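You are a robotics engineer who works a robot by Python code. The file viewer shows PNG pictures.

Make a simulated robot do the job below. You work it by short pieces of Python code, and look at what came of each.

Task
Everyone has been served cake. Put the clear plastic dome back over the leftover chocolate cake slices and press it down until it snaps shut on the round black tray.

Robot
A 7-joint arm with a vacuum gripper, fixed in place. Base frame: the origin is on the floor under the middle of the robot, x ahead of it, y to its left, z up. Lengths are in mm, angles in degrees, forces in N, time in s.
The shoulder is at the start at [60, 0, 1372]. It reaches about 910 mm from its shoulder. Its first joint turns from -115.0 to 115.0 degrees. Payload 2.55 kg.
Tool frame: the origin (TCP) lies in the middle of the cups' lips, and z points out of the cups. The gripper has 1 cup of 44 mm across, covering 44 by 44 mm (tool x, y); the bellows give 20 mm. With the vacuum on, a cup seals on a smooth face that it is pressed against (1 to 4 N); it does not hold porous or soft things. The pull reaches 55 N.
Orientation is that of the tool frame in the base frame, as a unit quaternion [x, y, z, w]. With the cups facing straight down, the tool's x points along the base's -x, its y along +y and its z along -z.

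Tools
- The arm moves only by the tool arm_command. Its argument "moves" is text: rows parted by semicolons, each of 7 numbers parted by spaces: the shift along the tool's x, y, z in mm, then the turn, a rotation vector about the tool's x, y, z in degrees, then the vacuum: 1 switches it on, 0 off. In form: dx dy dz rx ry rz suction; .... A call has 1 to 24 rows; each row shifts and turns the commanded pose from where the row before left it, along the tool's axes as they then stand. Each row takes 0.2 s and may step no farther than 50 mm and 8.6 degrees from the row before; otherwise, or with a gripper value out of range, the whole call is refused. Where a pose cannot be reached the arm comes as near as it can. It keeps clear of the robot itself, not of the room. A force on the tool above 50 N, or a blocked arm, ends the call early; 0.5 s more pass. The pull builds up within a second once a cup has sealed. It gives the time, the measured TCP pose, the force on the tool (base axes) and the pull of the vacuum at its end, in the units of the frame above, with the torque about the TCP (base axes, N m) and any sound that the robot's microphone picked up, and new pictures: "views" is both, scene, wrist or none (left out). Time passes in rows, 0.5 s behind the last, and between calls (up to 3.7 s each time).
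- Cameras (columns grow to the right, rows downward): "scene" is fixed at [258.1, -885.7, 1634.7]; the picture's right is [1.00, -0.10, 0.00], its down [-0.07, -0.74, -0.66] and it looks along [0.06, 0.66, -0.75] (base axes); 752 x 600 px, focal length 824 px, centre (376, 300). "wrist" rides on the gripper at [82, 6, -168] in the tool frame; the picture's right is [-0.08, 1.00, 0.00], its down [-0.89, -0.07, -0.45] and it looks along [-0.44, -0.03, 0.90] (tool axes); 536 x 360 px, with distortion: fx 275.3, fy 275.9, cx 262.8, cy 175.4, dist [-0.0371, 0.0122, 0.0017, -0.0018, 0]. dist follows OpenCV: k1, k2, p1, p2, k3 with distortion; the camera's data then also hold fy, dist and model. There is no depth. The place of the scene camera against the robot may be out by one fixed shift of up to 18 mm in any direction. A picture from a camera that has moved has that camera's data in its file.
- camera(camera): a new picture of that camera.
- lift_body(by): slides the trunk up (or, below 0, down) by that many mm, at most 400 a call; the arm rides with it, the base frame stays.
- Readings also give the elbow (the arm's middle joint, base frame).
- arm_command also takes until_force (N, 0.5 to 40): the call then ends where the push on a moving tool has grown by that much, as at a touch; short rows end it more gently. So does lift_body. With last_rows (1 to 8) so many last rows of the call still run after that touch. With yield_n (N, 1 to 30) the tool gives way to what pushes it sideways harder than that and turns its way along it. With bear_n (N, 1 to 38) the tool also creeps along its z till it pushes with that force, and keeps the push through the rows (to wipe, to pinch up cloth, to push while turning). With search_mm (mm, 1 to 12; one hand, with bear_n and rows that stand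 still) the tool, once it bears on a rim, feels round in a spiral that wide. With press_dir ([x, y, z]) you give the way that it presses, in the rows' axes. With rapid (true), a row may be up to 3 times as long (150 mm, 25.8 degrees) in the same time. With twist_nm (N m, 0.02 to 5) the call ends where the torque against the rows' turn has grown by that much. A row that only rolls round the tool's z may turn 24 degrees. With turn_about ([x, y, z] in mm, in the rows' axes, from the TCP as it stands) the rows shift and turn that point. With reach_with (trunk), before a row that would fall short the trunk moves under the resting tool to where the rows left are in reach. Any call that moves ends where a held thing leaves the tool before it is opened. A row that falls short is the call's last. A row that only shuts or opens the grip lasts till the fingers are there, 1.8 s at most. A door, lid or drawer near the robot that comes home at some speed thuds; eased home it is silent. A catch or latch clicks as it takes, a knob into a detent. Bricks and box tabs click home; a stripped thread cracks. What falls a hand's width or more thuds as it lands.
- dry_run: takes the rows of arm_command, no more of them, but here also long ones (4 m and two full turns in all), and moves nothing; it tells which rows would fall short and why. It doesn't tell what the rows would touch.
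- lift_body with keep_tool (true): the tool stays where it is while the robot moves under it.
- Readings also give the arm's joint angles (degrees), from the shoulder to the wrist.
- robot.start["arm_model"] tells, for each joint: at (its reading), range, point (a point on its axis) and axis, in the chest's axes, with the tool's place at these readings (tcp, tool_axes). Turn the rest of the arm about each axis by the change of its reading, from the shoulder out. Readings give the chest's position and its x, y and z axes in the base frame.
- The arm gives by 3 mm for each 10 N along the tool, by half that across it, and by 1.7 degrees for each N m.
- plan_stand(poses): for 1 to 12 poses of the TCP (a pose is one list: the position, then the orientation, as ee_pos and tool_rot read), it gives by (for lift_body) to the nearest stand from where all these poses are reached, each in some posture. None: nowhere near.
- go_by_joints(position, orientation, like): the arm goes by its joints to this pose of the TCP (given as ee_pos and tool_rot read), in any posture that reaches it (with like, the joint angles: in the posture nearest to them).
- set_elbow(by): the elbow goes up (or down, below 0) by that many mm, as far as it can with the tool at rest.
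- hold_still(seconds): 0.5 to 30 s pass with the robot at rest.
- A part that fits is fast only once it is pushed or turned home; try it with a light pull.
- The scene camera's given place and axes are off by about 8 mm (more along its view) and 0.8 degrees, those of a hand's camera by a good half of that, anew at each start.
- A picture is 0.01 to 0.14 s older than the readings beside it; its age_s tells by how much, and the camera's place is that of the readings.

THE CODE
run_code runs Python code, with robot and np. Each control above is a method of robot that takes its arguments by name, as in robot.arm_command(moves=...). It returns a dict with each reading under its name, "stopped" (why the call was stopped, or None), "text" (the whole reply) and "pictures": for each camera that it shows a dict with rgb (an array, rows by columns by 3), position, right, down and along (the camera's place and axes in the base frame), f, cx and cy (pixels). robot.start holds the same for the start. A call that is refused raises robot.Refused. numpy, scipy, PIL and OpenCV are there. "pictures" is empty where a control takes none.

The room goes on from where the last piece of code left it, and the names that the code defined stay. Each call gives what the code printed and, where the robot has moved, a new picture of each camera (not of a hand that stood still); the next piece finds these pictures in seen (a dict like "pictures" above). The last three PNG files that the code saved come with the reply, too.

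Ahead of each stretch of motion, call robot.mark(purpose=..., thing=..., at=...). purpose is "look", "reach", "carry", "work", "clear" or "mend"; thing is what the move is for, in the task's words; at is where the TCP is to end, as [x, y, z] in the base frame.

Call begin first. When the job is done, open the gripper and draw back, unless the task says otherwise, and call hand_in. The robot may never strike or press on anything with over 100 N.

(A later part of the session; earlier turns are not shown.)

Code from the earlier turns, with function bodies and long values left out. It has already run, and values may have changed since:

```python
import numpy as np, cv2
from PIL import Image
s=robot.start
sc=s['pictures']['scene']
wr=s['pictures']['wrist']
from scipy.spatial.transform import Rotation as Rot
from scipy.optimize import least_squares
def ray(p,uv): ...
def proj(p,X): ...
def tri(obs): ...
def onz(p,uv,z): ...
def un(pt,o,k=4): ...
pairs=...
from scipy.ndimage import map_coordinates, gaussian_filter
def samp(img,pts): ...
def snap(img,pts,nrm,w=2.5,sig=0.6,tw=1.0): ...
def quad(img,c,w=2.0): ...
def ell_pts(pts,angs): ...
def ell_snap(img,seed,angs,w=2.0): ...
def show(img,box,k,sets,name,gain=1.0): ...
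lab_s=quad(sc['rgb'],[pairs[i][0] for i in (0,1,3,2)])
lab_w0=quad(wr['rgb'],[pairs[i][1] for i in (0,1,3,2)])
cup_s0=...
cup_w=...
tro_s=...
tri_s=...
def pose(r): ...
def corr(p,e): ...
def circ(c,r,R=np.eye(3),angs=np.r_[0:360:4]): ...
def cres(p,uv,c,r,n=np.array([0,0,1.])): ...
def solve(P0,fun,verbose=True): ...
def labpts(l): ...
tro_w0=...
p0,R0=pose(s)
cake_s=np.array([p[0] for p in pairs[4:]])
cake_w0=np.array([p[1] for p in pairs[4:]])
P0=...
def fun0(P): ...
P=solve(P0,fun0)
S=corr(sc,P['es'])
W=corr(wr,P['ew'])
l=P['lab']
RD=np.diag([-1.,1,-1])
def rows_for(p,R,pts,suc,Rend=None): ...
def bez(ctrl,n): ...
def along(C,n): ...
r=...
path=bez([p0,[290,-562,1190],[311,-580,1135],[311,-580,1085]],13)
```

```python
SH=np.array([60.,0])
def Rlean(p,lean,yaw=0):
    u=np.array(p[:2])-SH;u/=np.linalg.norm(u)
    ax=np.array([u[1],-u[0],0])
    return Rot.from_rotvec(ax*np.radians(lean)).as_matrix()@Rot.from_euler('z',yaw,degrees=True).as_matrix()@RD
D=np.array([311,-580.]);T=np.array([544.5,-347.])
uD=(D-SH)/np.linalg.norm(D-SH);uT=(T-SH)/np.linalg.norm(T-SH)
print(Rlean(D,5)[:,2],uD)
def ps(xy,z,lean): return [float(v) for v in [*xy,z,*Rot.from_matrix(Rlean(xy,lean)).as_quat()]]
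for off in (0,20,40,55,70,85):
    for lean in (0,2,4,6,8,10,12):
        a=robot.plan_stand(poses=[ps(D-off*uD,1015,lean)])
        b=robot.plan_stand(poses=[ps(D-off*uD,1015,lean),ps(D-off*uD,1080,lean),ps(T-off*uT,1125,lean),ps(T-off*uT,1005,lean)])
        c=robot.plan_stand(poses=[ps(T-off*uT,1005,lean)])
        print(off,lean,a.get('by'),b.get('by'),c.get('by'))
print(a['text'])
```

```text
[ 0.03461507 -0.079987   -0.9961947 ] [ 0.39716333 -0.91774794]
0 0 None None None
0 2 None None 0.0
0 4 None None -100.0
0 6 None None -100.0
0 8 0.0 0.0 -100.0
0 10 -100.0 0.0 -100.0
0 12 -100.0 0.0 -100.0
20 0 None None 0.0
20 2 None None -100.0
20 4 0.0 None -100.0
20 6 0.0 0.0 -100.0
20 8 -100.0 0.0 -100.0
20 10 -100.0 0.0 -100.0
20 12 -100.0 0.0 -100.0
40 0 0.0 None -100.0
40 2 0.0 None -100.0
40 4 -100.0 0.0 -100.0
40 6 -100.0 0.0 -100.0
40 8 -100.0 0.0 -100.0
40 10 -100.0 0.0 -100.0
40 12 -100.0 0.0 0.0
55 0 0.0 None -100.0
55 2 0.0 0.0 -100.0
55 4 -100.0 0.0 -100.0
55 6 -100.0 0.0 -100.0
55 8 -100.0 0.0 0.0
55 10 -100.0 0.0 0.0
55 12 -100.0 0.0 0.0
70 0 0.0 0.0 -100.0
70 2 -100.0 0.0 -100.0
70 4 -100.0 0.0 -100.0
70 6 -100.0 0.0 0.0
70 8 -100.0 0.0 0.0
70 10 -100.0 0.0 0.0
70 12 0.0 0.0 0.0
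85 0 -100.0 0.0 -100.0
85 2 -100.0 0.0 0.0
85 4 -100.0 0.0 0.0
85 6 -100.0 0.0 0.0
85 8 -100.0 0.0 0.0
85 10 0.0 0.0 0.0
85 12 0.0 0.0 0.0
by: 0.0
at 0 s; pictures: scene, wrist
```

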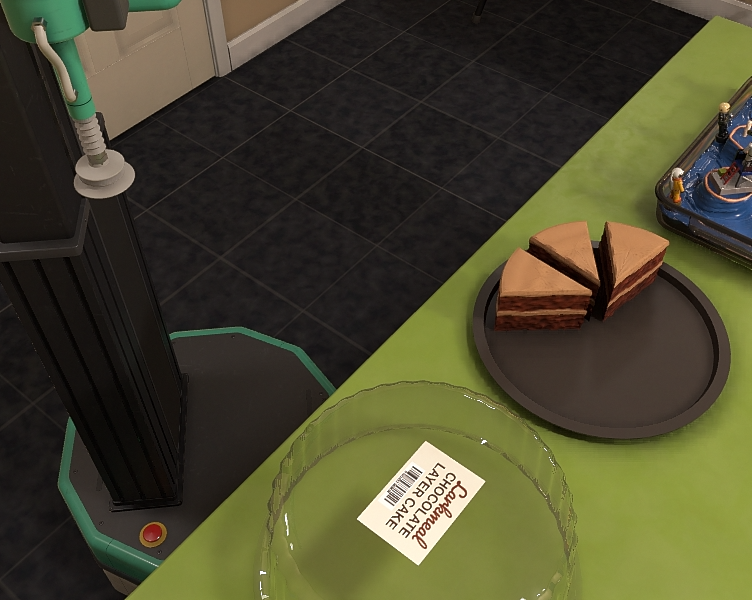

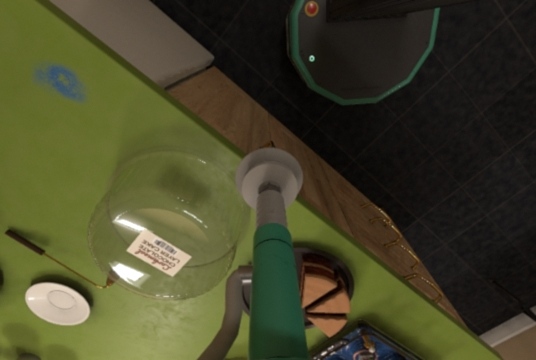

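```python
def rmax_model(z,lean,shz=1371.3,j6=55):
    a=np.radians(32.5-(j6-51)-lean);l=np.radians(lean)
    h=z+273*np.cos(l)+318.3*np.sin(a)-shz
    return np.sqrt(max(317.7**2-h*h,0))+318.3*np.cos(a)+273*np.sin(l)
def ok(r,z,lean):
    xy=SH+uD*r
    t=robot.dry_run(moves=rows_for(p0,R0,[[*xy,z]],0,Rlean(xy,lean)))['text']
    return 'would fall short: row' not in t,t
print(ok(500,1000,0)); print(ok(620,1000,0))
for lean in (0,3,6,8):
    for z in (940,970,1020,1060,1100):
        lo,hi=450,700
        for _ in range(7):
            m=(lo+hi)/2
            if ok(m,z,lean)[0]:lo=m
            else:hi=m
        print(lean,z,round(lo),round(rmax_model(z,lean)))
```

```text
(True, 'every row is in reach')
(False, 'would fall short: row 1 (row 1: joint 6 at its end (1 is at the shoulder); short by 43.0 mm and 0.0 degrees; no clear posture reaches the last pose from here; it does with the tool turned by [-15.0, 0.0, 0.0] degrees about the base axes; with reach_with the robot looks for a place from which the rows are in reach)')
0 940 598 597
0 970 602 597
0 1020 595 589
0 1060 581 576
0 1100 567 558
3 940 620 619
3 970 620 619
3 1020 616 614
3 1060 610 604
3 1100 593 588
6 940 641 638
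6 970 641 640
6 1020 639 638
6 1060 632 630
6 1100 622 616
8 940 653 650
8 970 657 653
8 1020 653 652
8 1060 647 646
8 1100 636 634
at 0 s; pictures: scene, wrist
```

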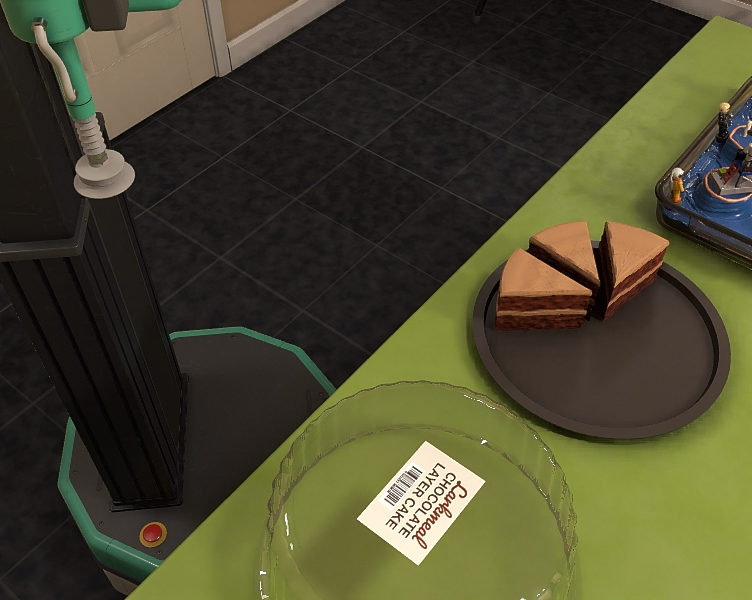

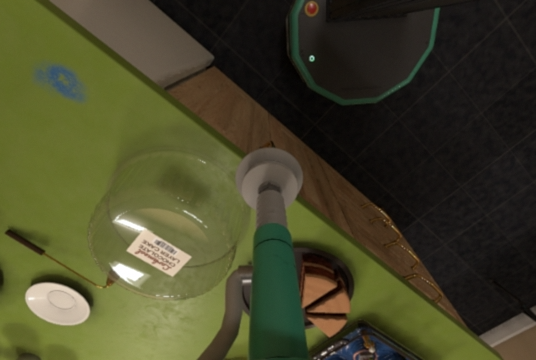

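```python
G=D-15*uD
H=np.r_[D-22*uD,1066]
RG=Rlean(G,4.5)
path=bez([p0,[215,-490,1165],[*(D-45*uD),1110],H],12)
print(np.linalg.norm(np.diff(np.vstack([p0,path]),axis=0),axis=1).round(1))
print([round(rmax_model(q[2],4.5*(i+1)/12)-np.linalg.norm(q[:2]-SH)) for i,q in enumerate(path)])
mv=rows_for(p0,R0,path,0,RG)
t=robot.dry_run(moves=mv)['text'];print(t)
if 'every row' in t:
    robot.mark(purpose='reach',thing='clear plastic dome',at=[float(G[0]),float(G[1]),1025.])
    r1=robot.arm_command(moves=mv,views='both');print(r1['text'],H)
```

```text
[ 5.4 15.9 25.3 33.  38.4 41.2 41.2 38.4 33.  25.3 15.9  5.4]
[63, 66, 64, 60, 51, 41, 29, 17, 8, 4, 3, 5]
every row is in reach
clock: 3.4
ee_pos: [302.6, -559.4, 1066.3]
tool_rot: [0.0, 0.999, -0.035, 0.017]
contact_force: [0.1, -0.1, -0.8]
torque: [0.04, 0.01, -0.01]
pull: 0.1
joint angles: [66.5, 64.1, 1.1, 56.2, 0.2, 54.1, -66.6]
elbow: [176.0, -273.8, 1476.4]
joints allow a turn about the tool's z of: [240.0, -100.0]
trunk travel left (down, up): [-924.0, 66.0]
chest position: [1.3, -1.9, 1372.0]
chest axes: [[1.0, 0.0, -0.0003], [0.0, 1.0, 0.0013], [0.0003, -0.0013, 1.0]] [ 302.26240666 -559.80954526 1066.        ]
at 3 s; pictures: scene, wrist
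```

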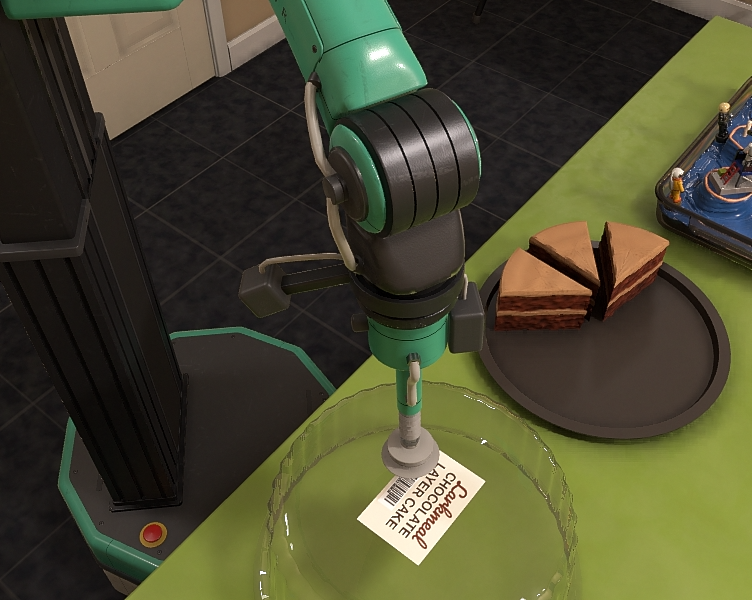

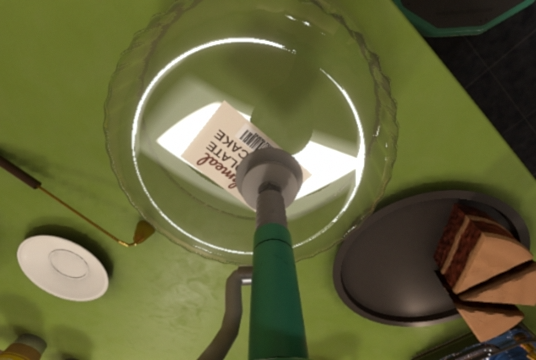

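```python
sc1=seen['scene'];wr1=seen['wrist'];p1,R1=pose(r1)
print(wr1['position'],r1['pictures']['wrist']['position'])
W1=corr(wr1,P['ew']);t=P['tray']
show(wr1['rgb'],(320,170,536,360),6,[proj(W1,circ(t[:3],t[3])),proj(W1,circ(t[:3],t[4])),proj(W1,P['cake'])],'a.png',2.0)
show(wr1['rgb'],(90,0,410,280),4,[proj(W1,labpts(P['lab']))],'b.png',1.2)
show(sc1['rgb'],(340,400,500,580),6,[proj(S,circ(p1,22.3,R1,np.r_[0:360:10]))],'c.png',1.0)
```

```text
[ 215.1 -540.3 1231.7] [ 215.1 -540.3 1231.7]
at 3 s; pictures: a.png, b.png, c.png
```

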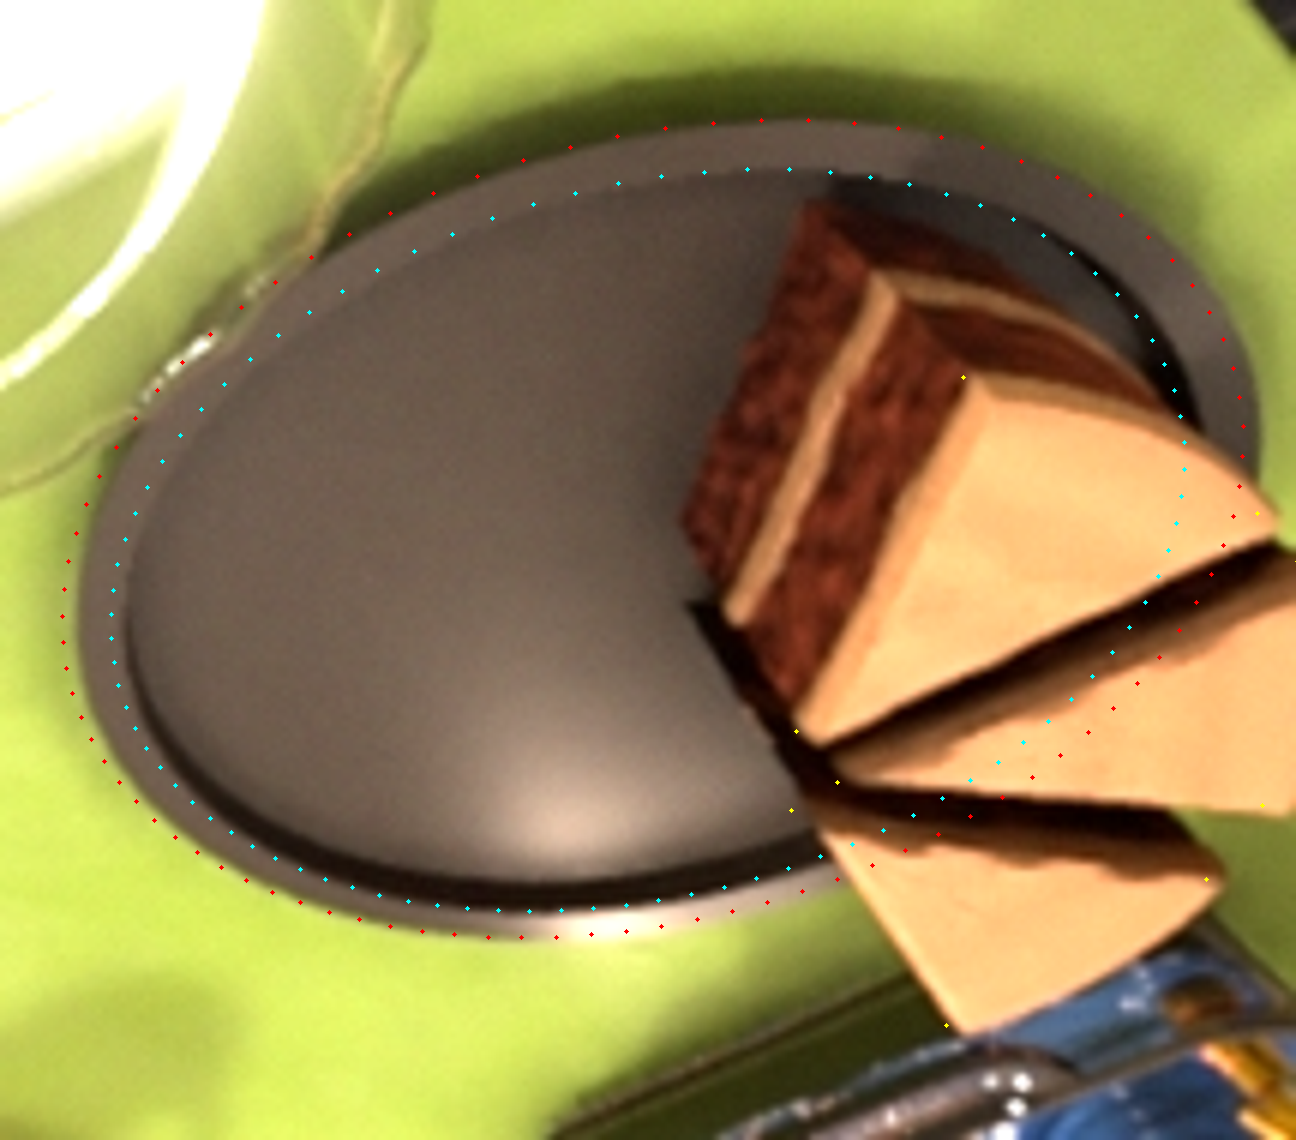

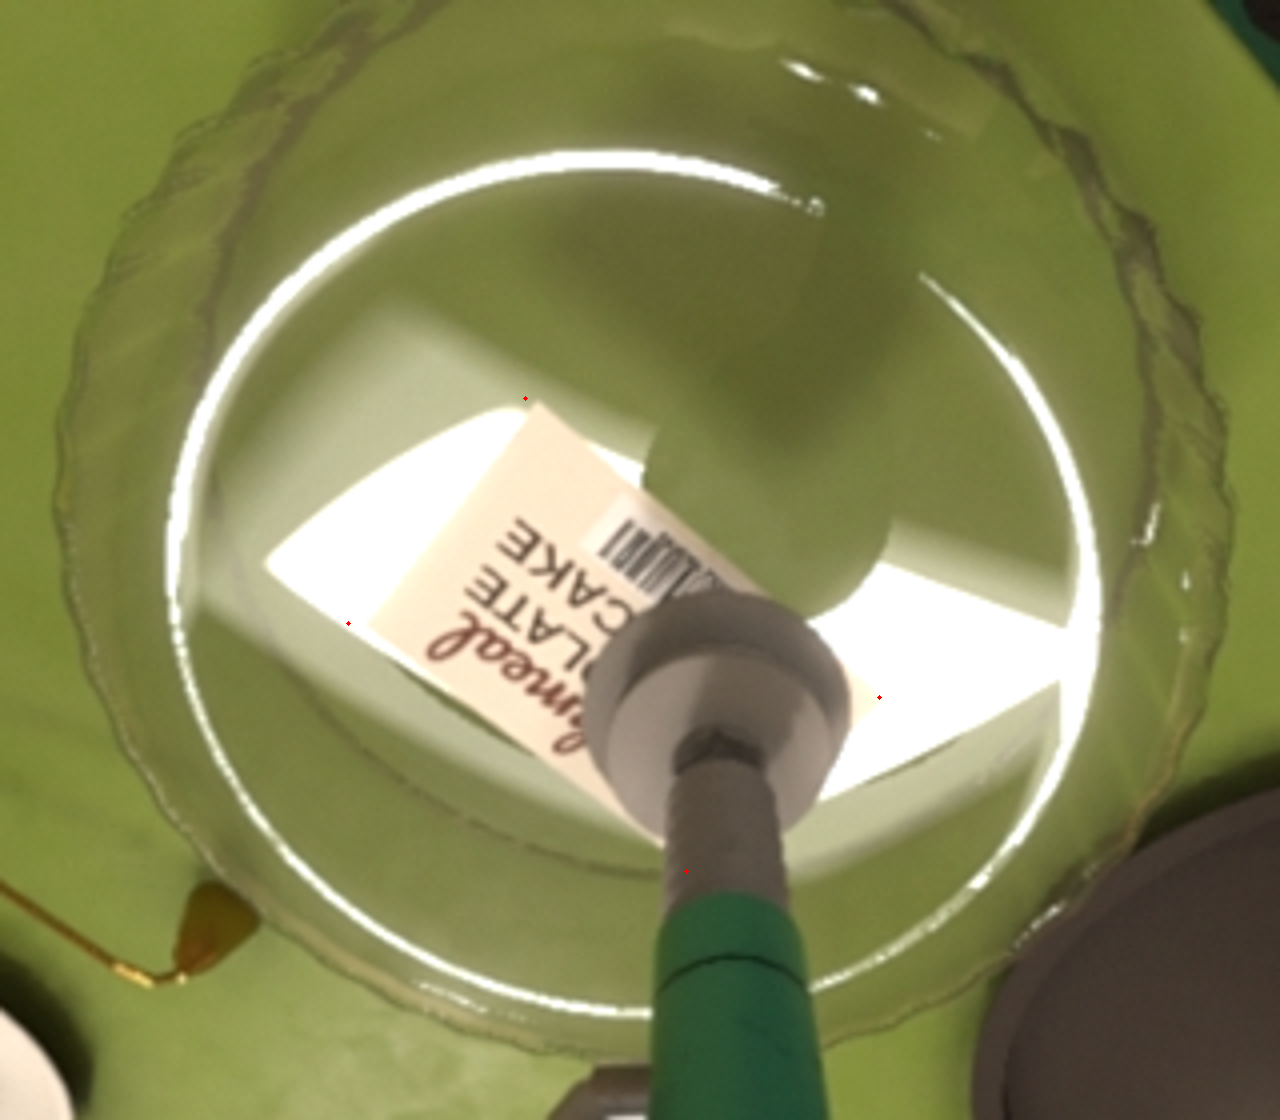

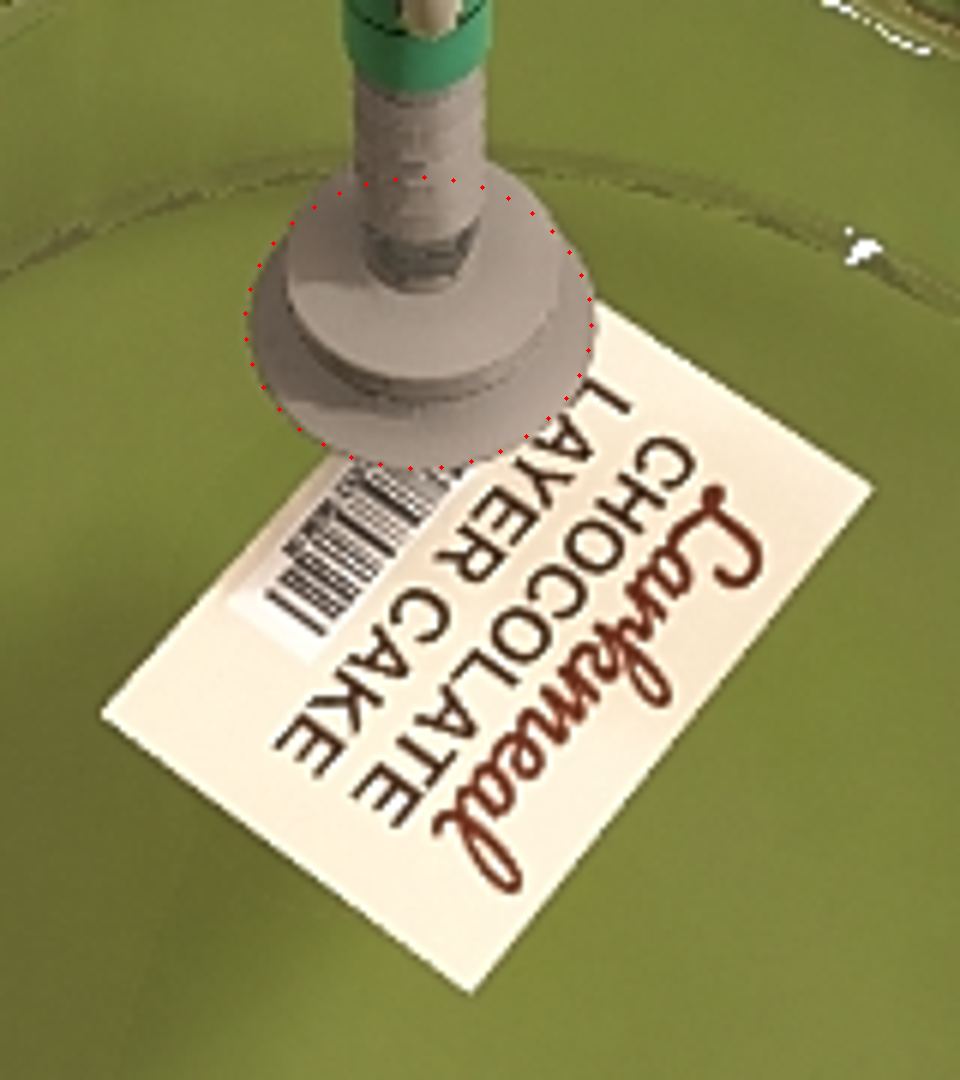

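```python
o=(320,170)
tro_w1=ell_snap(wr1['rgb'],[un(p,o,6) for p in [(80,610),(120,460),(400,210),(600,138),(800,118),(1050,163),(1220,300),(1258,440),(830,888),(540,942),(300,895),(130,765)]],np.r_[72:186:4,228:352:4],1.6)
tri_w1=ell_snap(wr1['rgb'],[un(p,o,6) for p in [(125,620),(170,760),(320,870),(540,912),(800,868),(1198,420),(1150,315),(1060,240),(800,170),(500,222),(250,370)]],np.r_[74:166:4,-40:-12:4],1.2)
cup_s1=ell_snap(sc1['rgb'],proj(S,circ(p1,22.3,R1)),np.r_[-30:212:6],1.6)
lab_w1=np.array([un(p,(90,0),4) for p in [(884,698),(538,401),(368,626)]])
def line_snap(img,a,b,n=15,w=2):
    a=np.array(a);b=np.array(b);d=(b-a)/np.linalg.norm(b-a)
    q,st=snap(img,a+np.linspace(0,1,n)[:,None]*(b-a),[np.array([-d[1],d[0]])]*n,w);return q[st>1.5]
cake_w1=np.array([un(p,o,6) for p in [(982,385),(1278,522),(815,738),(1295,812),(850,778),(1226,885),(965,1035),(815,822)]]);ci=[0,1,2,4,5,6,7,8]
def fun1(P):
    o=fun0(P);S=corr(sc,P['es']);W=corr(corr(wr1,P['e1']),P['ew']);t=P['tray'];L=labpts(P['lab'])
    o['p1']=P['e1']/[.5,.5,.5,.08,.08,.08]
    o['cs1']=cres(S,cup_s1,p1-R1[:,2]*P['cup'][1],P['cup'][0],R1[:,2])/.9
    o['lw1']=(proj(W,L[:3])-lab_w1)/.6
    o['to1']=cres(W,tro_w1,t[:3],t[3])/.8;o['ti1']=cres(W,tri_w1,t[:3],t[4])/.8
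    o['kw1']=(proj(W,P['cake'][ci])-cake_w1)/2
    return o
P['e1']=np.zeros(6)
P=solve(P,fun1);print(P['cake'].round(1))
S=corr(sc,P['es']);W=corr(wr,P['ew']);W1=corr(corr(wr1,P['e1']),P['ew']);l=P['lab'];t=P['tray']
print(np.linalg.norm(P['cake'][:,:2]-t[:2],axis=1).round(1))
show(wr['rgb'],(60,120,280,320),6,[proj(W,circ([l[0],l[1],t[2]-8],t[3]))],'a.png',1.5)
show(sc['rgb'],(230,340,620,600),4,[proj(S,circ([l[0],l[1],t[2]-8],t[3]))],'b.png',1.2)
show(wr1['rgb'],(90,0,410,280),4,[proj(W1,labpts(l)),proj(W1,circ([l[0],l[1],t[2]-8],t[3])),proj(W1,circ([l[0],l[1],l[2]-20],120))],'c.png',1.2)
```

```text
es [-15.11   6.13   8.38  -0.64   0.31   0.62] +- [1.31 1.44 0.63 0.12 0.11 0.04]
ew [-4.56 -2.64  4.08  0.04  0.41 -0.18] +- [0.37 0.45 1.01 0.09 0.11 0.11]
lab [ 310.36 -579.8  1028.95   45.01   90.02   60.22] +- [0.24 0.47 1.11 0.14 0.27 0.23]
tray [ 543.13 -346.44  925.16  137.84  125.64] +- [0.98 1.1  1.6  0.35 0.32]
cup [22.47  0.67] +- [0.09 0.7 ]
e1 [-0.7  -0.38 -0.21  0.04 -0.23  0.03] +- [0.66 0.4  0.49 0.06 0.11 0.07]
{'ps': 1.11, 'pw': 1.03, 'pc': 1.12, 'cs': 0.19, 'cw': 0.21, 'ls': 0.21, 'lw': 0.67, 'to': 0.3, 'ti': 0.21, 'tw': 0.28, 'ks': 0.34, 'kw': 0.45, 'p1': 1.37, 'cs1': 0.5, 'lw1': 1.71, 'to1': 0.27, 'ti1': 0.2, 'kw1': 0.24}
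[[ 430.2 -330.5  978.2]
 [ 465.9 -264.6  978.1]
 [ 526.5 -336.8  979. ]
 [ 482.4 -247.8  974.2]
 [ 549.4 -233.1  980.4]
 [ 536.4 -328.2  982.8]
 [ 571.1 -239.4  982.6]
 [ 631.6 -275.3  980.1]
 [ 556.1 -328.9  977. ]]
[114.  112.5  19.2 115.9 113.5  19.4 110.6 113.5  21.8]
at 3 s; pictures: a.png, b.png, c.png
```

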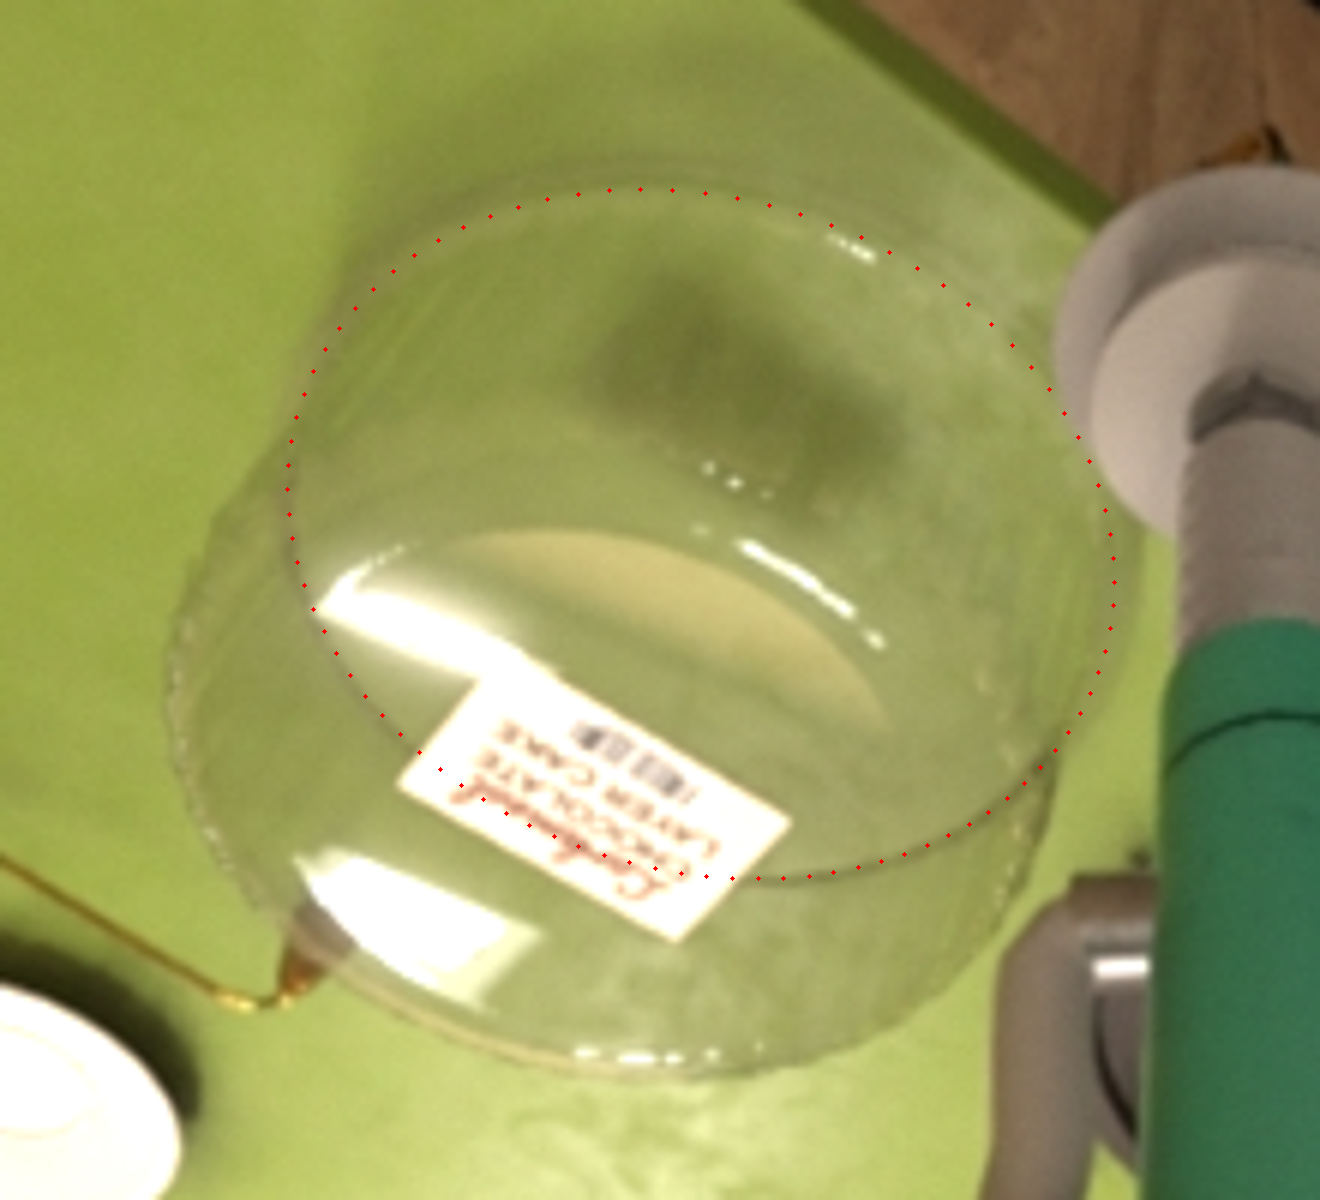

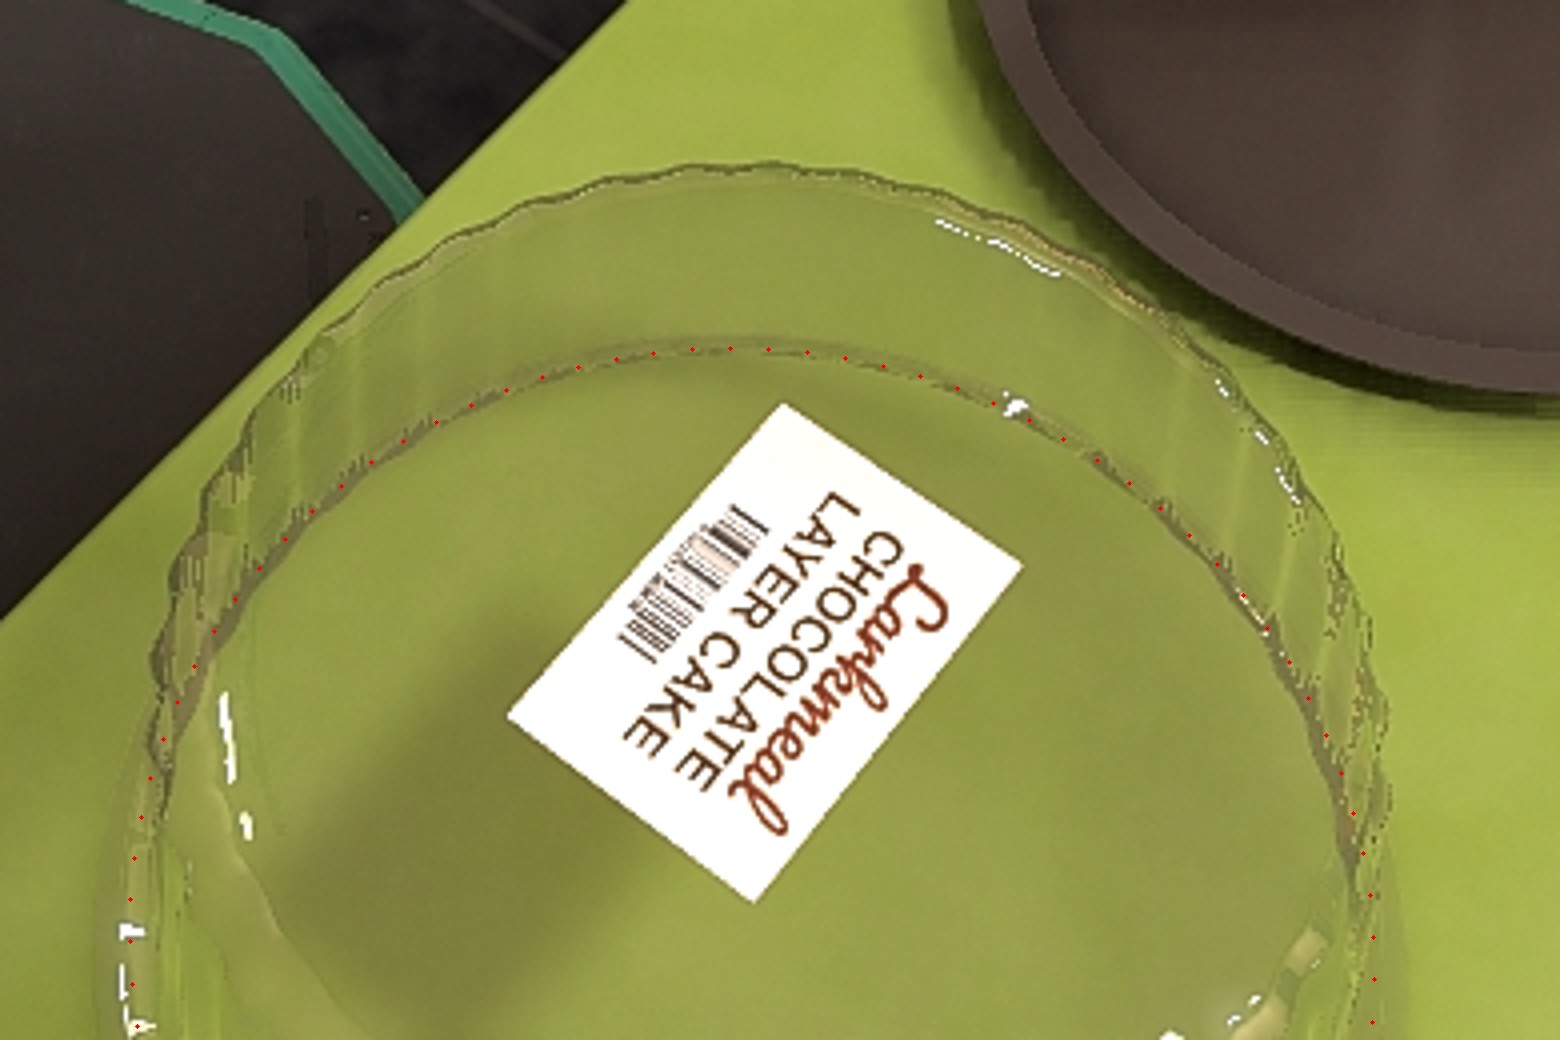

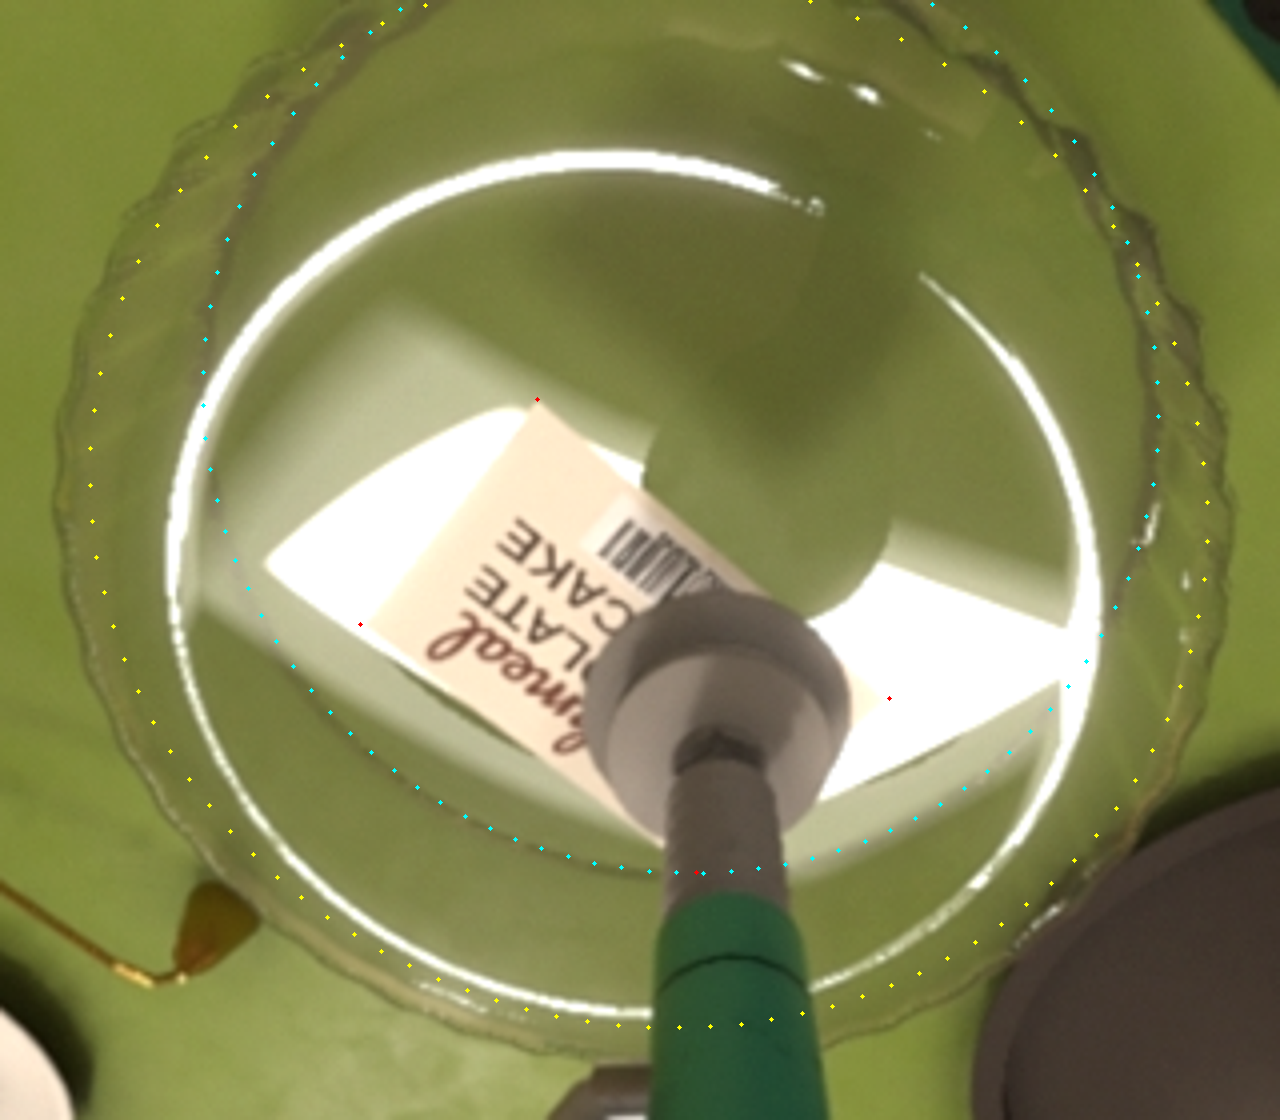

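```python
D=P['lab'][:2].copy();T=P['tray'][:2].copy()
uD=(D-SH)/np.linalg.norm(D-SH);uT=(T-SH)/np.linalg.norm(T-SH)
G=np.r_[D-14*uD,1029.];az=RG[:,2]
path=[(p1+G-12*az)/2+np.r_[uD*1,0],G-12*az,G-7*az]+[G+k*az for k in (-3,0,3,6,9,12,15)]
mv=rows_for(p1,R1,path,[0,0]+[1]*8)
tx=robot.dry_run(moves=mv)['text'];print(tx)
if 'every row' in tx:
    robot.mark(purpose='reach',thing='clear plastic dome',at=[float(v) for v in G+4*az])
    r2=robot.arm_command(moves=mv,until_force=4,views='both');print(r2['text'],G)
```

```text
every row is in reach
clock: 5.9
ee_pos: [303.3, -563.8, 1033.5]
tool_rot: [0.001, 0.999, -0.033, 0.014]
contact_force: [0.3, -0.3, 1.8]
torque: [0.24, 0.14, -0.03]
pull: 54.8
joint angles: [66.7, 72.0, -0.1, 48.9, 0.1, 55.4, -66.7]
elbow: [184.7, -282.6, 1432.3]
joints allow a turn about the tool's z of: [240.0, -100.0]
trunk travel left (down, up): [-924.0, 66.0]
chest position: [-2.3, 4.7, 1371.2]
chest axes: [[1.0, 0.0, 0.0023], [0.0, 1.0, -0.0033], [-0.0023, 0.0033, 1.0]]
stopped in row 7: the force on the tool changed by as much as was asked; the commanded pose now lies on the row's line, as far along as the tool got [ 304.8069295  -566.95046647 1029.        ]
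at 6 s; pictures: scene, wrist
```

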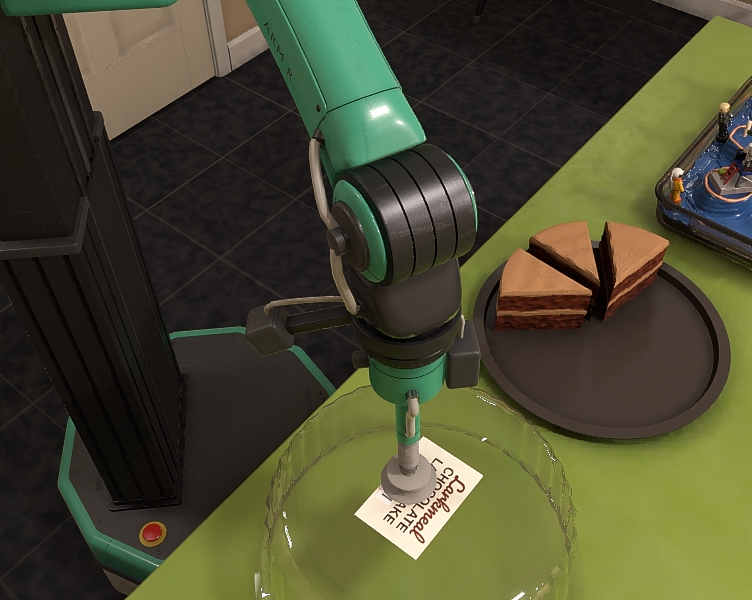

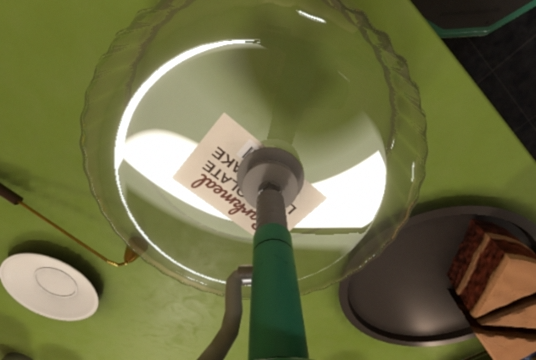

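```python
sc2=seen['scene'];wr2=seen['wrist'];p2,R2=pose(r2)
robot.mark(purpose='carry',thing='clear plastic dome',at=[304.,-566.,1090.])
r3=robot.lift_body(by=60);print(r3['text'])
```

```text
clock: 7.2
ee_pos: [302.9, -564.3, 1093.5]
tool_rot: [0.0, 0.999, -0.034, 0.016]
contact_force: [-0.7, 0.3, -0.4]
torque: [0.04, 0.0, 0.0]
pull: 54.8
joint angles: [66.6, 72.1, -1.1, 50.4, 0.2, 54.5, -66.8]
elbow: [183.1, -286.0, 1497.9]
trunk travel left (down, up): [-984.0, 6.0]
chest position: [-3.4, 4.3, 1431.1]
chest axes: [[1.0, 0.0, 0.002], [0.0, 1.0, -0.0029], [-0.002, 0.0029, 1.0]]
at 7 s; pictures: scene, wrist
```

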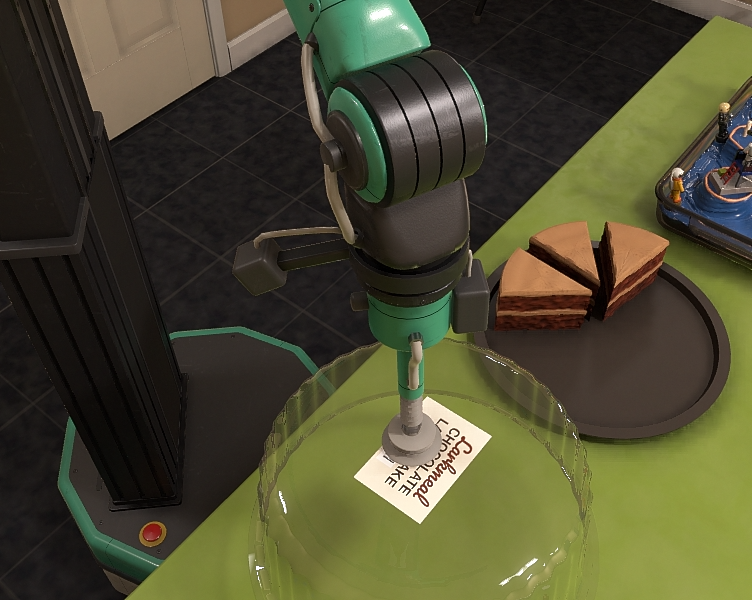

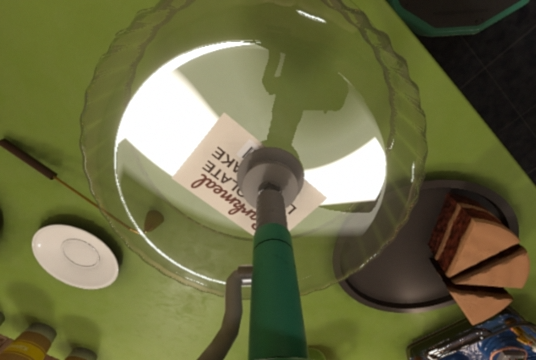

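```python
sc3=seen['scene'];wr3=seen['wrist'];p3,R3=pose(r3)
W3=corr(wr3,P['ew'])
# first guess: flush with cup
c0=R3.T@(np.r_[D,1029]-G);c0[2]=0
def dome_frame(p,R,g):
    Rd=R@Rot.from_rotvec(np.radians(g[3:6])).as_matrix()@RD@Rot.from_euler('z',45,degrees=True).as_matrix()
    return p+R@g[:3],Rd
LC=np.array([[45,30,0],[-45,30,0],[-45,-30,0],[45,-30,0.]])
g=np.r_[c0,0,0,0];c,Rd=dome_frame(p3,R3,g)
show(sc3['rgb'],(230,320,620,600),4,[proj(S,c+LC@Rd.T),proj(S,circ(c-112*Rd[:,2],138,Rd)),proj(S,circ(p3,22.4,R3,np.r_[0:360:15]))],'a.png',1.2)
show(wr3['rgb'],(70,0,440,310),4,[proj(W3,c+LC@Rd.T),proj(W3,circ(c-112*Rd[:,2],138,Rd)),proj(W3,circ(p3,22.4,R3,np.r_[0:360:15]))],'b.png',1.1)
```

```text
at 7 s; pictures: a.png, b.png
```

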